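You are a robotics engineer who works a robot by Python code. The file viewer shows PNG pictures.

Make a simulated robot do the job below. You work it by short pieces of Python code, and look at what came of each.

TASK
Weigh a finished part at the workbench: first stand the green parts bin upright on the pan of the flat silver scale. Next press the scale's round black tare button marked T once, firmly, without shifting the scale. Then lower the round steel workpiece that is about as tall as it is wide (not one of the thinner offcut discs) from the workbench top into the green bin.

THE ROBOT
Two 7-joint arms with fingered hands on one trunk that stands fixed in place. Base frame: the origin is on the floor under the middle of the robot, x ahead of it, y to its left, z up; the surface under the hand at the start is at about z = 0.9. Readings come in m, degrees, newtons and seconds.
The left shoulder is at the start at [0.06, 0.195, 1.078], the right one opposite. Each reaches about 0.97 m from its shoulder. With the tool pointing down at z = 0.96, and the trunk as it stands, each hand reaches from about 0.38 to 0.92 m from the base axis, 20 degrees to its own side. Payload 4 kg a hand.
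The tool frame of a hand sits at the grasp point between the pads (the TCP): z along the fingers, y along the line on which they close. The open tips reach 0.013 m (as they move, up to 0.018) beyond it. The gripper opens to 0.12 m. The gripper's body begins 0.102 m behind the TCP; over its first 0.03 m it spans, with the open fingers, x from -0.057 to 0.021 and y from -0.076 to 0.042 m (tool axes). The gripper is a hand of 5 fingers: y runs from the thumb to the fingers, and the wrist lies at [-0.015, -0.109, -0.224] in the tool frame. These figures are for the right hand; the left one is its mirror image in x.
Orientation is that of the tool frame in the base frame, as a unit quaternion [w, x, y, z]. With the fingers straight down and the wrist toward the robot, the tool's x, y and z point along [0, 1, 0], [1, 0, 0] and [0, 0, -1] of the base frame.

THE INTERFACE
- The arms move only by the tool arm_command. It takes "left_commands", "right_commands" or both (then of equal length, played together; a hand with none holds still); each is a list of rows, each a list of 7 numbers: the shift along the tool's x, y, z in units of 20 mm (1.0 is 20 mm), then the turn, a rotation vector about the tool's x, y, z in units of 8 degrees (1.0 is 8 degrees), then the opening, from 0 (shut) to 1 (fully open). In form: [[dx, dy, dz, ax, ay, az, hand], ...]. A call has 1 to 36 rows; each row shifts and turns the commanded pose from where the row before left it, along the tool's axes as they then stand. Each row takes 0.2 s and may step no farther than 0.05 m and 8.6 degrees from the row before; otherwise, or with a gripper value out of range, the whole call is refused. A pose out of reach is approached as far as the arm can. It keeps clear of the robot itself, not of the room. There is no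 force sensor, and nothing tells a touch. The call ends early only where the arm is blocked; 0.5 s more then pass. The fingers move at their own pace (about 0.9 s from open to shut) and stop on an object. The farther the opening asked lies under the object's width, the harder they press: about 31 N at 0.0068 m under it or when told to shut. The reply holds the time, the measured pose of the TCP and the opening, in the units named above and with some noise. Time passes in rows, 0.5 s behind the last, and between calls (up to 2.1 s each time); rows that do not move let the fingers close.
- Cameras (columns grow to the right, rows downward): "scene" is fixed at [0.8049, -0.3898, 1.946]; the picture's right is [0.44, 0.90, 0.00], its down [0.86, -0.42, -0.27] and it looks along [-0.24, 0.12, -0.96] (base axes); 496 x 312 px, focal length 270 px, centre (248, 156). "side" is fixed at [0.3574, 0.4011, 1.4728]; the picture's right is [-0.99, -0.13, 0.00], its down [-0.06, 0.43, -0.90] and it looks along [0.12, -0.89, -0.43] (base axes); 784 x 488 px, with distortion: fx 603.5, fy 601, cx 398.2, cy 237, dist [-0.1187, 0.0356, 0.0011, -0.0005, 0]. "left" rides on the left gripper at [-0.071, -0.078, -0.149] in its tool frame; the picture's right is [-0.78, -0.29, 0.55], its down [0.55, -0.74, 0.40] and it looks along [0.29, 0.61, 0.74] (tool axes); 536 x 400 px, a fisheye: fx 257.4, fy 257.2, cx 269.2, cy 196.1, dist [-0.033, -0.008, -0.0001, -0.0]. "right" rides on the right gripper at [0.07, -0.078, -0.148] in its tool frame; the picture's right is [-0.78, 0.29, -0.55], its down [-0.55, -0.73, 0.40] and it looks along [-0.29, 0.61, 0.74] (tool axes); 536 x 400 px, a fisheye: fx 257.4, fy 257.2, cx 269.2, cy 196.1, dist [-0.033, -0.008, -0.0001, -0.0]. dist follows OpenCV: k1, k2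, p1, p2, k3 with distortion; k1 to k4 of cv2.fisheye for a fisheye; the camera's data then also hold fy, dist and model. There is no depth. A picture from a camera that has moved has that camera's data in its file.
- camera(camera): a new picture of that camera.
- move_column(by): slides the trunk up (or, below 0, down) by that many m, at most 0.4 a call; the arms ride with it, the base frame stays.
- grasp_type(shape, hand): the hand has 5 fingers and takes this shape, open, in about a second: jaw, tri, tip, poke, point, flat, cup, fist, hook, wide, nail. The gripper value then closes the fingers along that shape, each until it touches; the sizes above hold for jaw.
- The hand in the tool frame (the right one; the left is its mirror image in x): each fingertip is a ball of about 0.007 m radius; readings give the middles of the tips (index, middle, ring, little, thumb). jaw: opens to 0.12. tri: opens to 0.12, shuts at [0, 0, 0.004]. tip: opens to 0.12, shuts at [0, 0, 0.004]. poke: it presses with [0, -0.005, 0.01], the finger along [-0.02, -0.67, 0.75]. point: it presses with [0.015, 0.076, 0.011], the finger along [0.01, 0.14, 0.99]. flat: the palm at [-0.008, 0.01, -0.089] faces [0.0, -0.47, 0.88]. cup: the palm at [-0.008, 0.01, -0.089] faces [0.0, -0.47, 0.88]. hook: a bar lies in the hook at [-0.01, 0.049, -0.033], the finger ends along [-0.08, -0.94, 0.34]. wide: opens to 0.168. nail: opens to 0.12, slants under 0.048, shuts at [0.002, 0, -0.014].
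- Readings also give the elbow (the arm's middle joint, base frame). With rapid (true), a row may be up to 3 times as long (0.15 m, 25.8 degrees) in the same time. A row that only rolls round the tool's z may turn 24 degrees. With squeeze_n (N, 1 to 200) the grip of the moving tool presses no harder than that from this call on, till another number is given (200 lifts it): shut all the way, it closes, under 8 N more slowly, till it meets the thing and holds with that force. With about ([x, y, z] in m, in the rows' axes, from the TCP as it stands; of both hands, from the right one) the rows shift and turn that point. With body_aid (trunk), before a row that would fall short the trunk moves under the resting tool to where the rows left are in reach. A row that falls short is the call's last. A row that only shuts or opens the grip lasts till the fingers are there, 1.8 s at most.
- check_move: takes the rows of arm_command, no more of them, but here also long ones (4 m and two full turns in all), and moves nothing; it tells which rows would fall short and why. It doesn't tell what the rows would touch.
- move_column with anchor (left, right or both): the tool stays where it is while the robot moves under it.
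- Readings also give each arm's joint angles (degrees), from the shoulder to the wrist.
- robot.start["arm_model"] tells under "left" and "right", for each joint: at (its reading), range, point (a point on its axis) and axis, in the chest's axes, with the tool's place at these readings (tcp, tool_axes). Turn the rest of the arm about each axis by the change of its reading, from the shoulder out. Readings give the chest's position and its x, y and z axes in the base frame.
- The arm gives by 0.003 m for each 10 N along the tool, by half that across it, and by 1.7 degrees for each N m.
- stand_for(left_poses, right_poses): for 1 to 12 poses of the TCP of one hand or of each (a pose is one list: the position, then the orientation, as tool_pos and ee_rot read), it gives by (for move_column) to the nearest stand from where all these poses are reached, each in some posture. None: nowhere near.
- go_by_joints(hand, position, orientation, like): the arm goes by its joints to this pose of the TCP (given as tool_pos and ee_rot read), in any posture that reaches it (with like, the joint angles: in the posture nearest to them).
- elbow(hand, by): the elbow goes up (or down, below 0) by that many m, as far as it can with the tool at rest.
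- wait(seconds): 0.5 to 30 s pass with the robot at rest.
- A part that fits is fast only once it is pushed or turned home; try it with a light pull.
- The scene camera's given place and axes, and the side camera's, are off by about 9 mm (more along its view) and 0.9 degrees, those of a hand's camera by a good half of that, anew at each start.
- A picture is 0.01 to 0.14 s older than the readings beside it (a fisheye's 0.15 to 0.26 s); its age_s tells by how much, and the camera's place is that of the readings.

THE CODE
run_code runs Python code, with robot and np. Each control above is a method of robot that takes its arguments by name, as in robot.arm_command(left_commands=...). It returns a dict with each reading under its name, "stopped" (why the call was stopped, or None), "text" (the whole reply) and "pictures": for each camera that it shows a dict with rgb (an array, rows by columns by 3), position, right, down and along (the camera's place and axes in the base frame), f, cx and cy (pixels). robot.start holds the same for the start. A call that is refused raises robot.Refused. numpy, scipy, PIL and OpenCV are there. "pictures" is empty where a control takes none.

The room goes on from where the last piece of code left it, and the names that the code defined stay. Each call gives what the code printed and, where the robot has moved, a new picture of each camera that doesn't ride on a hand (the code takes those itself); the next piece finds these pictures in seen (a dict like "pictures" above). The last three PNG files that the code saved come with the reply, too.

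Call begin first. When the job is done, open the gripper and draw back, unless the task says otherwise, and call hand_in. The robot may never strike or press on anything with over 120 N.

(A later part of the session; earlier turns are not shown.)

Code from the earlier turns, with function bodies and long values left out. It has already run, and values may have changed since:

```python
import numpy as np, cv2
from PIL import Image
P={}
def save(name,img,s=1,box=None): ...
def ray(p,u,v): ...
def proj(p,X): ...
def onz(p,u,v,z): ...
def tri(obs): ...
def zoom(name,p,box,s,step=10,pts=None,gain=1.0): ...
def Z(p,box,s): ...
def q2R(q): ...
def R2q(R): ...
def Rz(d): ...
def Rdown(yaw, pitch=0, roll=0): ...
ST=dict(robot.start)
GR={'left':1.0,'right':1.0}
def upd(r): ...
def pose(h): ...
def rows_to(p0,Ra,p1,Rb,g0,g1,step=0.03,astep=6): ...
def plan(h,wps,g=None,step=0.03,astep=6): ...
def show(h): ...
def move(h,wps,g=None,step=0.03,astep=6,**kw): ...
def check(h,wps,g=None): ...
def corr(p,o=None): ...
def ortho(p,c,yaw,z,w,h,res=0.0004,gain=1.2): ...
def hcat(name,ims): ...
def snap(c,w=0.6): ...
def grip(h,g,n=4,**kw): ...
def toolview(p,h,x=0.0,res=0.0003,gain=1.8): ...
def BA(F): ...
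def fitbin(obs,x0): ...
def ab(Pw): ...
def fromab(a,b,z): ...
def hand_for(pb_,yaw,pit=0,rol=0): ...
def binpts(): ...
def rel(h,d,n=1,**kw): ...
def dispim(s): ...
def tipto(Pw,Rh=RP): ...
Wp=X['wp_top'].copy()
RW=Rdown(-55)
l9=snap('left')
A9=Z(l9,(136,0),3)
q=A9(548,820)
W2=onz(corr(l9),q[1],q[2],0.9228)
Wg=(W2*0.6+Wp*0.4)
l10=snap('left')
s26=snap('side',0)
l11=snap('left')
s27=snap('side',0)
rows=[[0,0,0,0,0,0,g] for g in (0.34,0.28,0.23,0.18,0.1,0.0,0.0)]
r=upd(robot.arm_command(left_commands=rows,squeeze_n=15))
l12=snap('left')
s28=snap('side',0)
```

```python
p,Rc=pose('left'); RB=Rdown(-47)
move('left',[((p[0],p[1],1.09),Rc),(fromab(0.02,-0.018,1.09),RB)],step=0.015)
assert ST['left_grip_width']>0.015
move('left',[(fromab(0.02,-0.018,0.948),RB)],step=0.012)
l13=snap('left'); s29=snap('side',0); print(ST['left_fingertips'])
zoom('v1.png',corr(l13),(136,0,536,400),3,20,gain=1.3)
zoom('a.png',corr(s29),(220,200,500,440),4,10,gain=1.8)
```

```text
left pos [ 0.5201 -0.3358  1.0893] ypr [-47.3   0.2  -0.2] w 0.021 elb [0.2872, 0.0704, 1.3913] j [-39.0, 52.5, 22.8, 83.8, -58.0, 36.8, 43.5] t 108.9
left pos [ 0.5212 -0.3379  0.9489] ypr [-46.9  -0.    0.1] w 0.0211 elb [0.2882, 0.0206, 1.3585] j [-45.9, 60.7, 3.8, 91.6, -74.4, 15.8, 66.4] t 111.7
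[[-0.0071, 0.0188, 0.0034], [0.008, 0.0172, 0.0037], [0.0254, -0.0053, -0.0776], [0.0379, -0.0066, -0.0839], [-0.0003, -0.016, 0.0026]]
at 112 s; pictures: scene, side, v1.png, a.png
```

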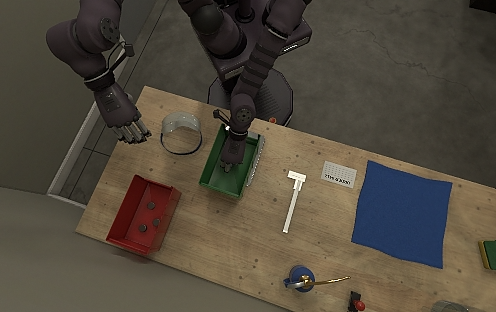

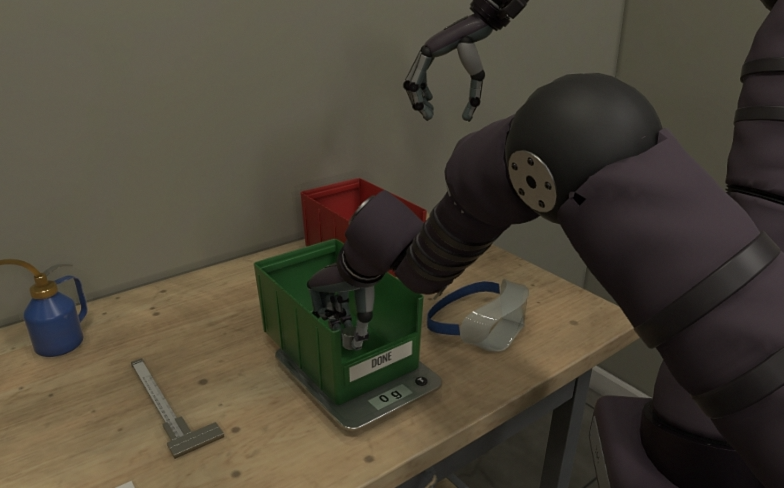

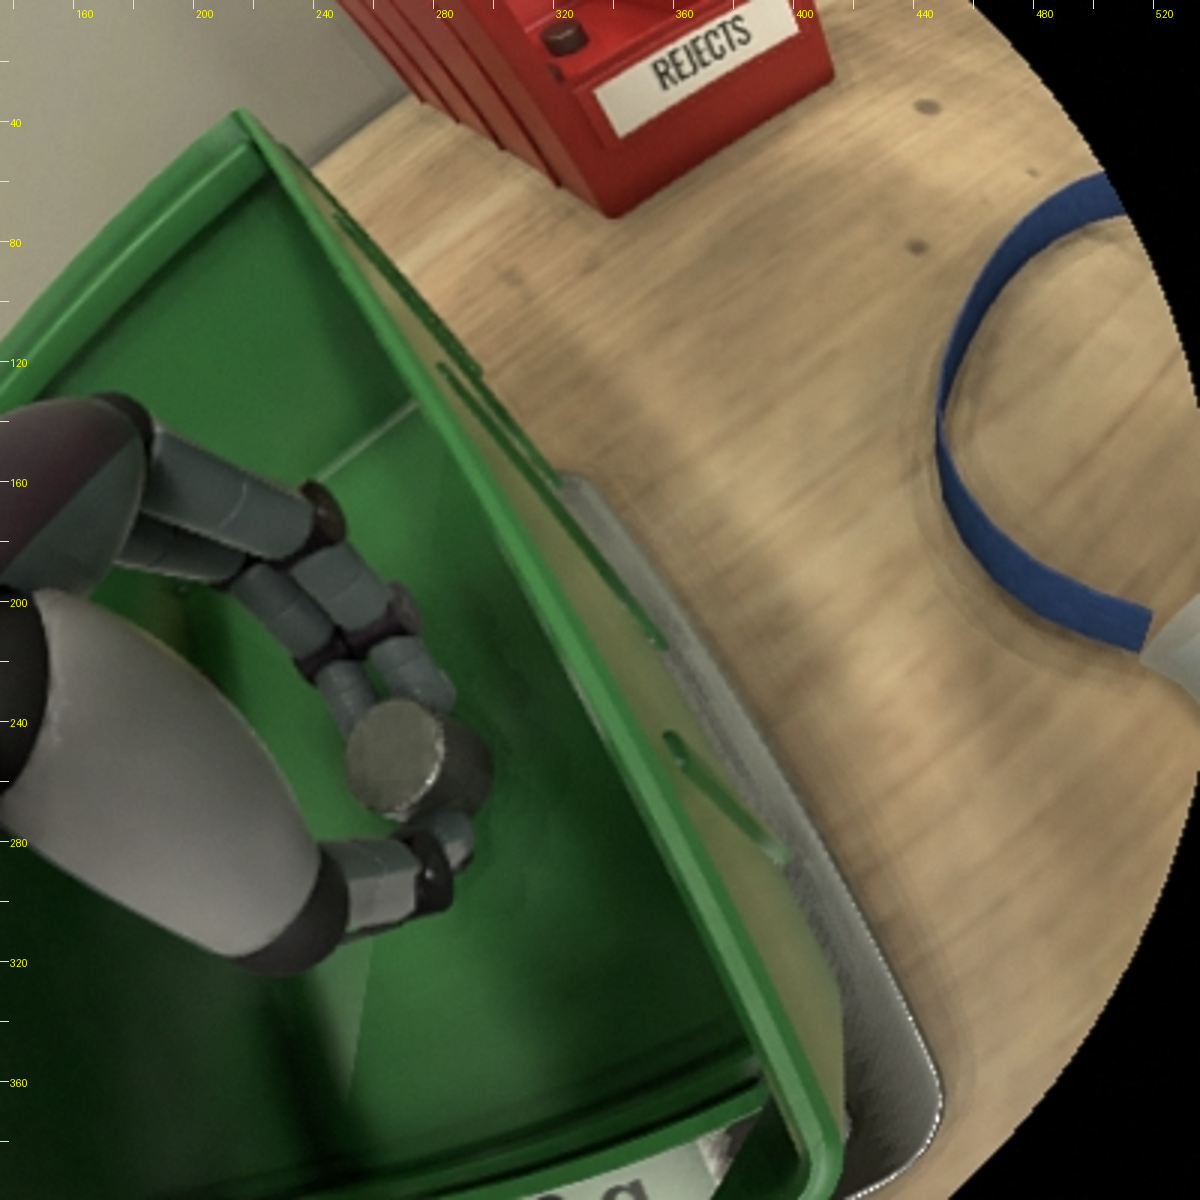

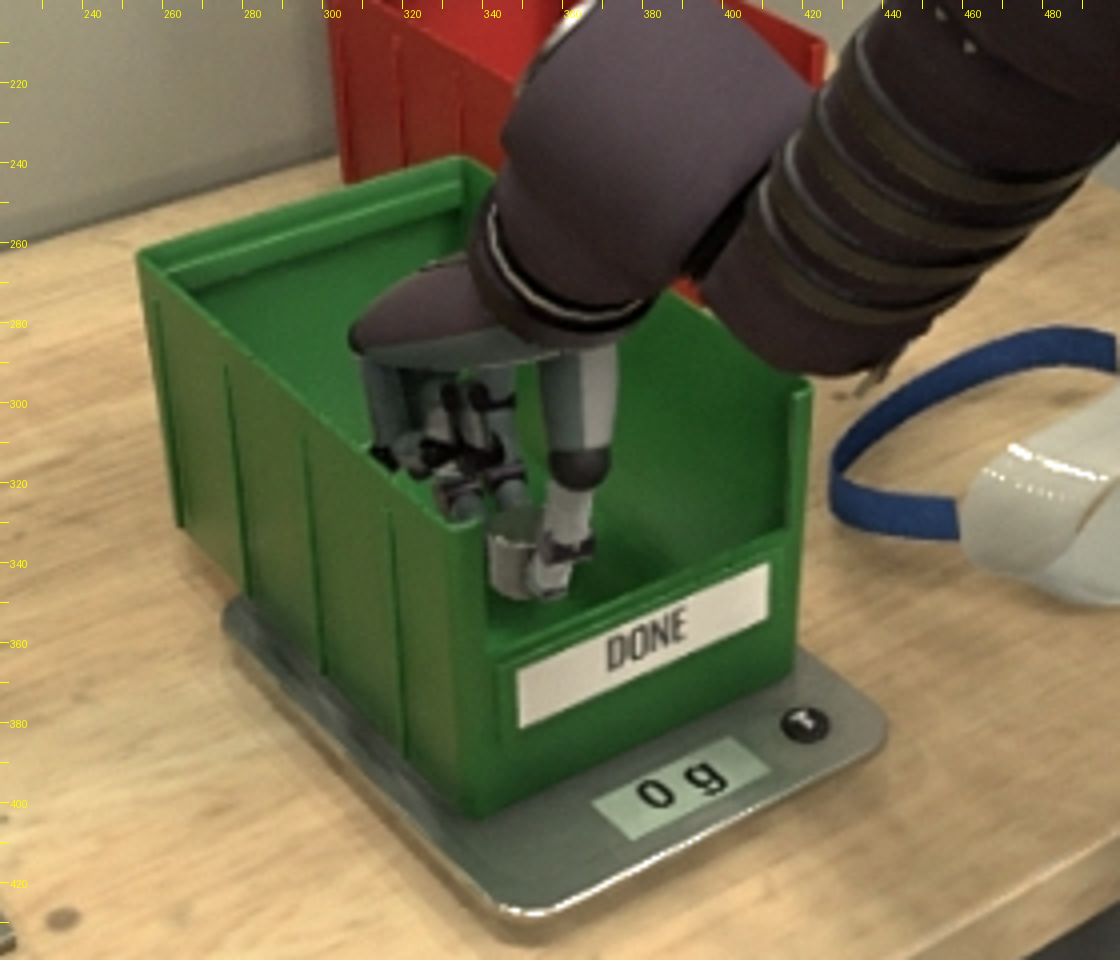

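```python
ref=s29['rgb'][385:410,368:412].astype(float)
ims=[]
for i,dz in enumerate([0.007,0.002,0.002,0.002,0.002]):
    rel('left',[0,0,-dz],3 if dz>0.003 else 2); s=snap('side',0.5); ims.append(dispim(s).resize((300,200)))
    df=np.abs(s['rgb'][385:410,368:412].astype(float)-ref).mean(); print(df)
    if df>4.5: break
hcat('a.png',ims)
```

```text
left pos [ 0.5222 -0.3385  0.9415] ypr [-46.9  -0.1   0.1] w 0.0217 elb [0.2841, 0.0172, 1.3568] j [-46.7, 61.3, 2.4, 91.6, -75.4, 14.7, 67.9] t 113.5
0.9106060606060606
left pos [ 0.5204 -0.3395  0.9395] ypr [-46.9  -0.1   0.1] w 0.0217 elb [0.2823, 0.0142, 1.3575] j [-46.9, 61.5, 2.0, 91.6, -75.6, 14.3, 68.4] t 114.5
0.896969696969697
left pos [ 0.5223 -0.3381  0.9383] ypr [-46.9  -0.2   0.2] w 0.0218 elb [0.2812, 0.0198, 1.3569] j [-47.3, 61.7, 1.3, 91.7, -76.0, 13.7, 69.1] t 115.6
8.864848484848485
at 116 s; pictures: scene, side, a.png
```

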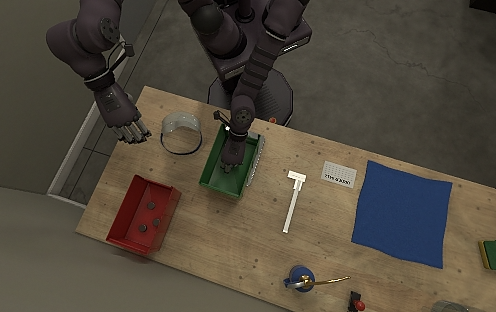

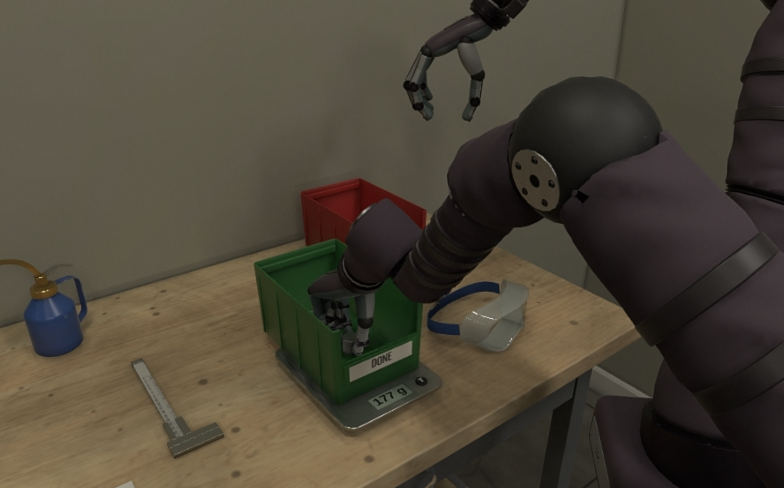

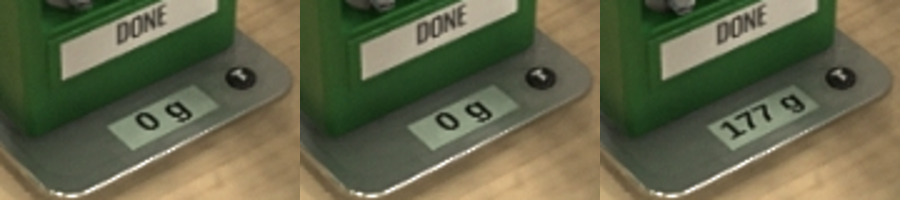

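```python
rows=[[0,0,0,0,0,0,g] for g in (0.17,0.21,0.26,0.32,0.38,0.42,0.42)]
r=upd(robot.arm_command(left_commands=rows)); GR['left']=0.42; print(r['stopped']); show('left'); print(ST['left_fingertips'])
s=snap('side'); i1=dispim(s)
assert ST['left_grip_width']>0.04
rel('left',[0,0,0.03],5); rel('left',[0,0,0.14],8)
l14=snap('left'); s30=snap('side',0)
hcat('a.png',[i1,dispim(s30)])
zoom('v1.png',corr(l14),(136,0,536,400),3,20,gain=1.3)
```

```text
None
left pos [ 0.5226 -0.3383  0.9378] ypr [-46.9  -0.1   0.1] w 0.0497 elb [0.28, 0.0132, 1.3554] j [-47.2, 61.8, 1.4, 91.6, -76.0, 13.8, 69.0] t 118.7
[[-0.0089, 0.0319, 0.0052], [0.0078, 0.0329, 0.0047], [0.0238, -0.0098, -0.0659], [0.0371, -0.011, -0.0733], [-0.0002, -0.0334, 0.004]]
left pos [ 0.5217 -0.338   0.9679] ypr [-46.9  -0.1   0.1] w 0.0497 elb [0.2847, 0.0296, 1.3687] j [-44.6, 59.2, 7.0, 91.1, -71.4, 18.9, 62.2] t 120.7
left pos [ 0.522  -0.3372  1.1065] ypr [-46.9  -0.1   0.1] w 0.0497 elb [0.2808, 0.0717, 1.3952] j [-38.8, 52.0, 24.3, 82.3, -57.8, 39.0, 42.9] t 122.8
at 123 s; pictures: scene, side, a.png, v1.png
```

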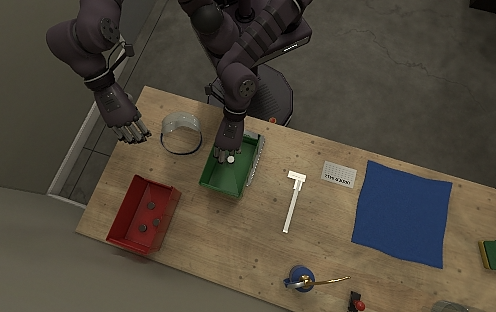

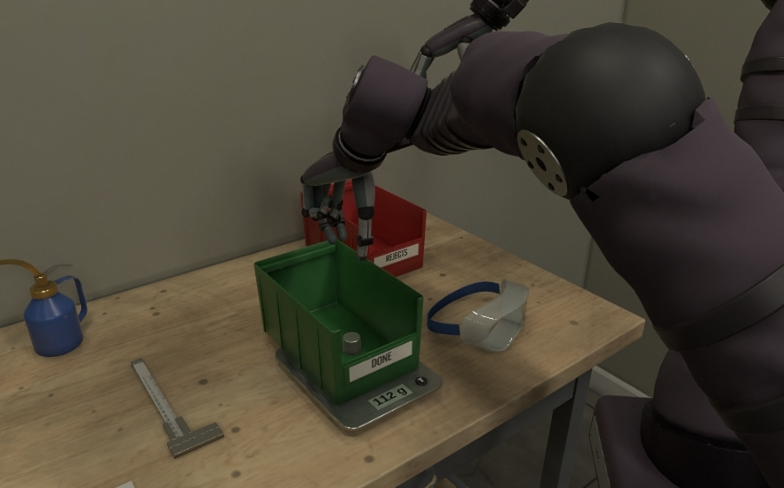

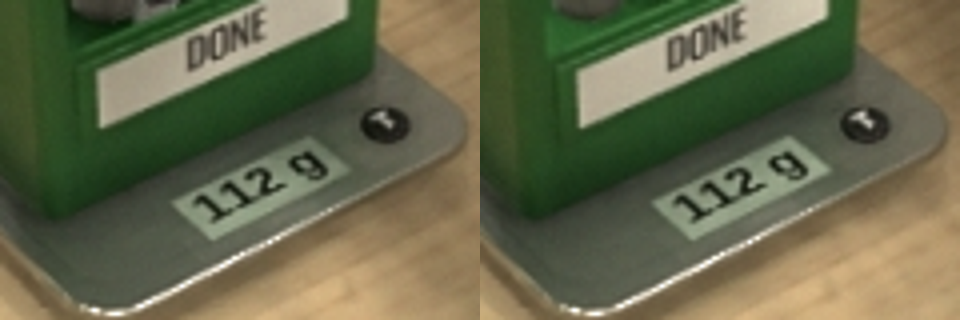

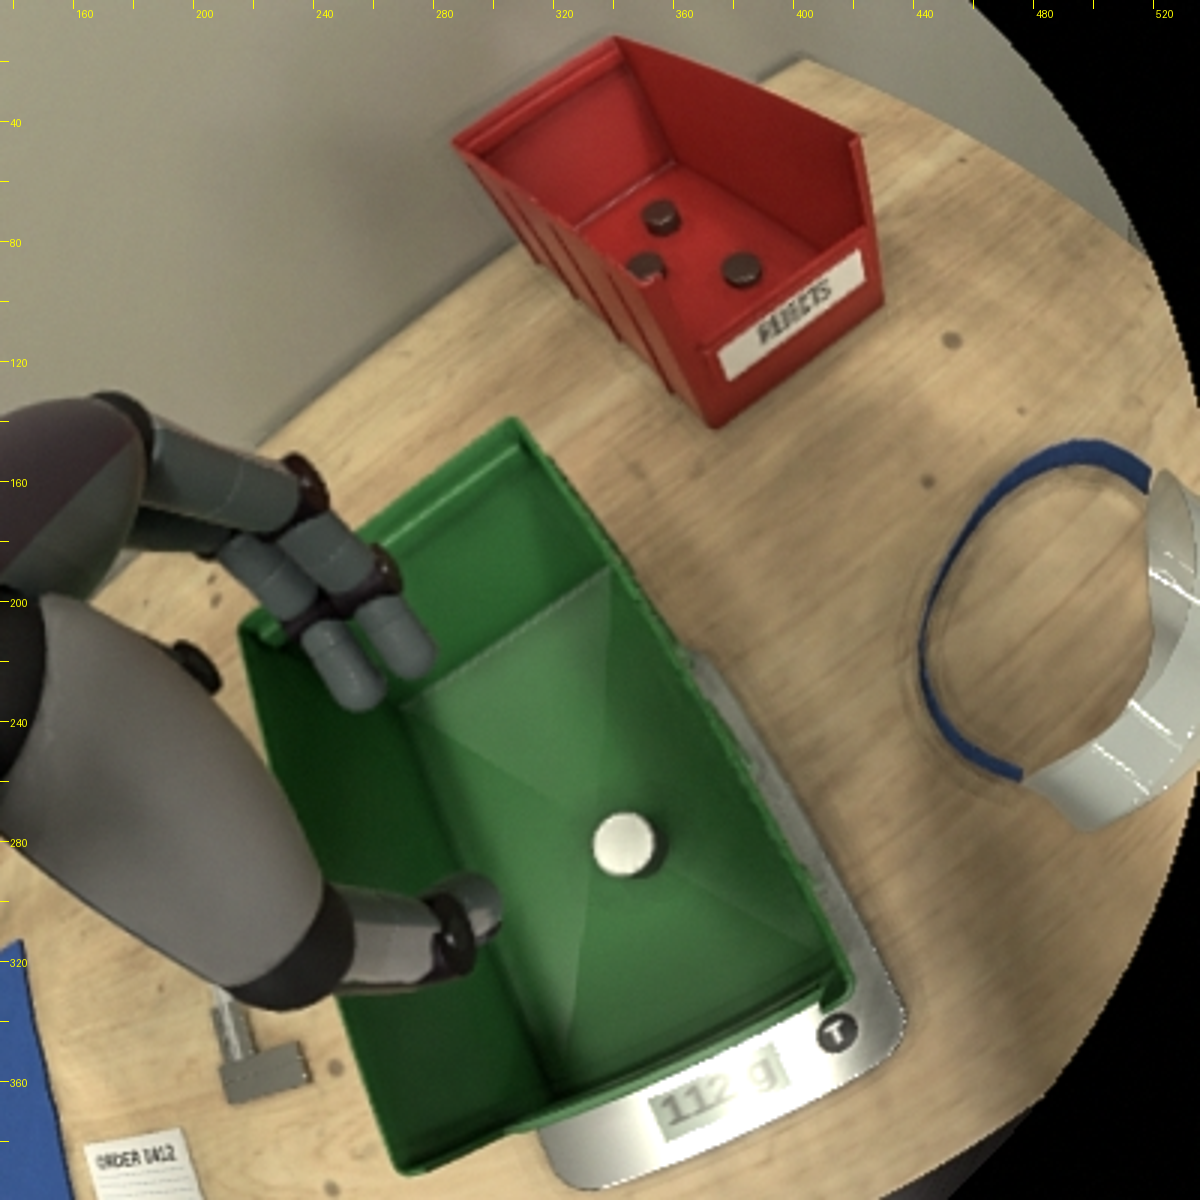

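```python
move('left',[((0.50,-0.20,1.20),Rdown(-35)),((0.487,-0.03,1.33),Rdown(0))])
grip('left',1.0,2); grip('right',1.0,2)
s31=snap('side',2.0); c31=snap('scene',0)
def blend(a,b): return Image.fromarray(np.clip(np.abs(a.astype(int)-b)*3,0,255).astype(np.uint8))
blend(s31['rgb'],P['side']['rgb']).save('a.png')
blend(c31['rgb'],P['scene']['rgb']).resize((992,624)).save('b.png')
zoom('c.png',s31,(220,170,560,440),3,20,gain=1.7)
```

```text
left pos [ 0.4853 -0.0283  1.3307] ypr [-0.2  0.1 -0.1] w 0.0497 elb [0.1298, 0.2504, 1.4921] j [-36.6, 9.5, 17.5, 98.8, -46.6, 69.5, 63.0] t 126.7
left pos [ 0.4852 -0.0288  1.3306] ypr [-0.2  0.1 -0.1] w 0.1193 elb [0.1291, 0.2504, 1.4883] j [-36.7, 9.6, 17.6, 98.7, -46.7, 69.5, 62.9] t 127.8
[[-0.009, 0.0669, 0.0054], [0.0084, 0.0667, 0.0048], [0.0238, -0.0098, -0.0659], [0.0371, -0.011, -0.0733], [0.0006, -0.0668, 0.0023]]
right pos [ 0.4009 -0.5312  1.2483] ypr [-0.2 -0.2  0.2] w 0.1195 elb [0.0079, -0.3179, 1.4762] j [10.1, -13.9, -16.4, 97.0, -2.2, 54.8, -33.5] t 129.0
[[0.0066, 0.0665, 0.0049], [-0.0105, 0.0663, 0.0046], [-0.028, 0.0674, 0.0006], [-0.0432, 0.0675, -0.0166], [-0.0004, -0.0677, 0.0017]]
at 131 s; pictures: scene, side, a.png, b.png, c.png
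```

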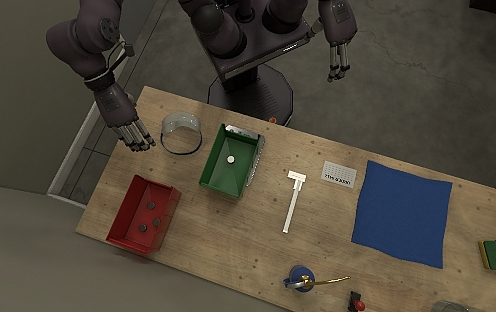

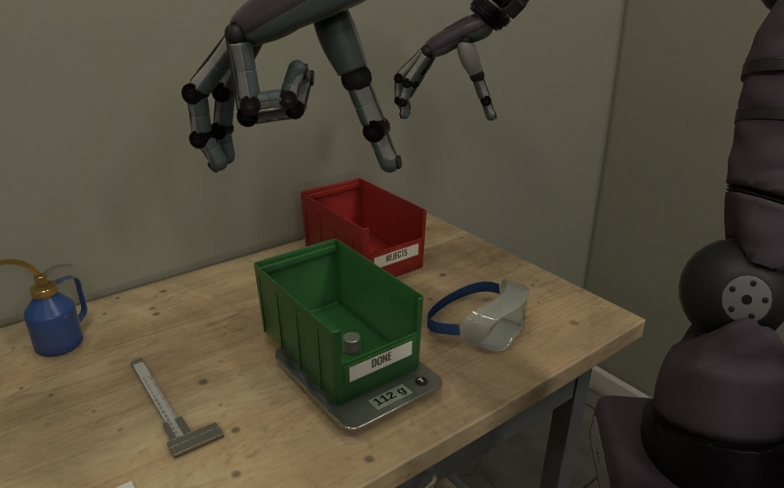

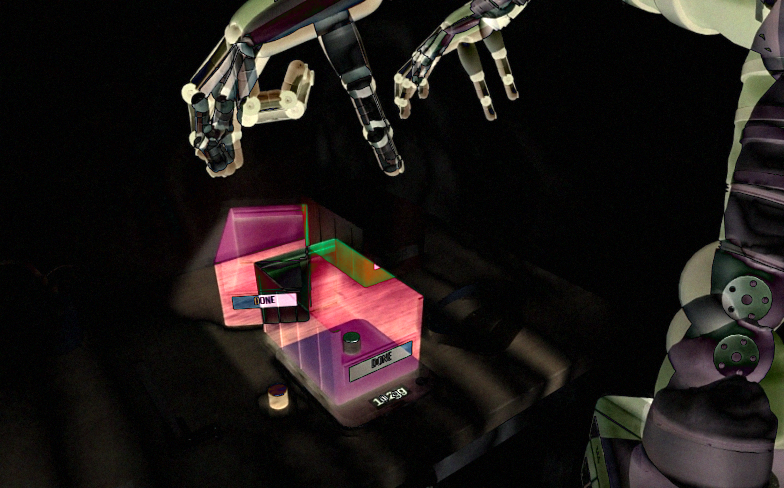

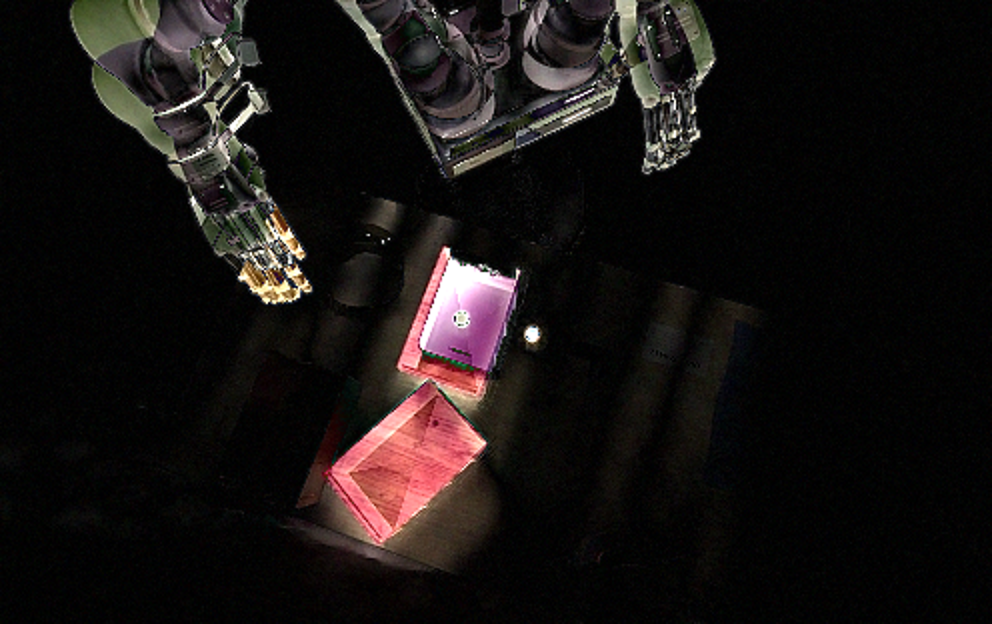

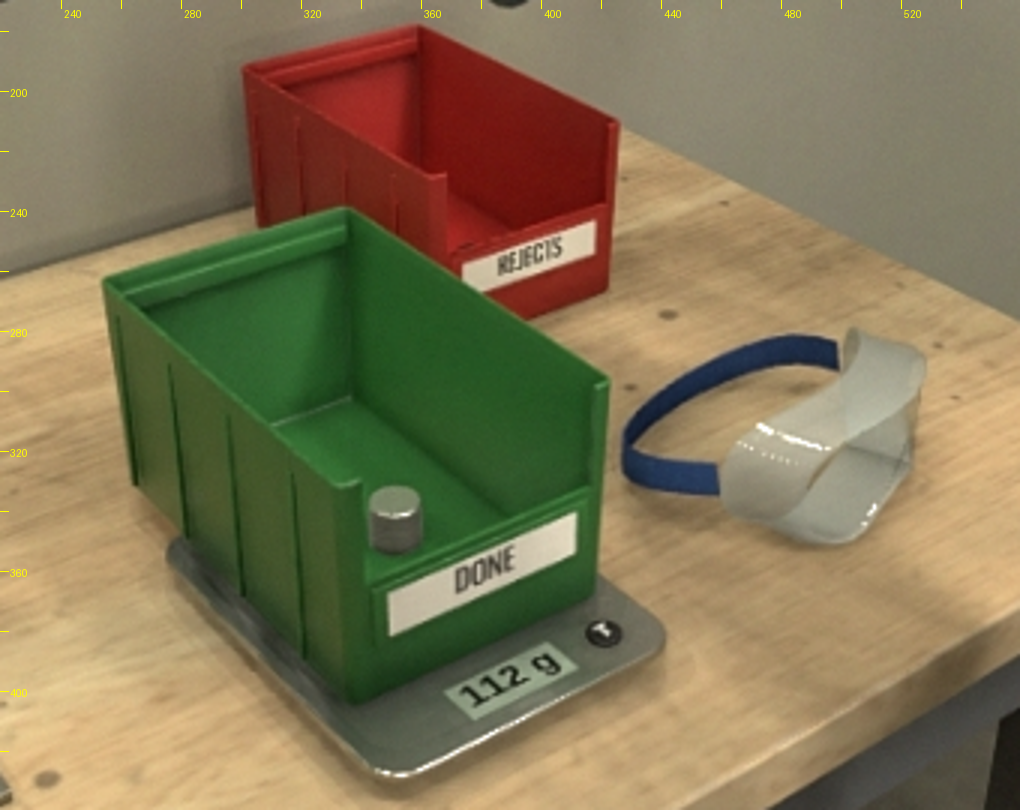

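Request:
hand_in()

```text
Handed in.
```

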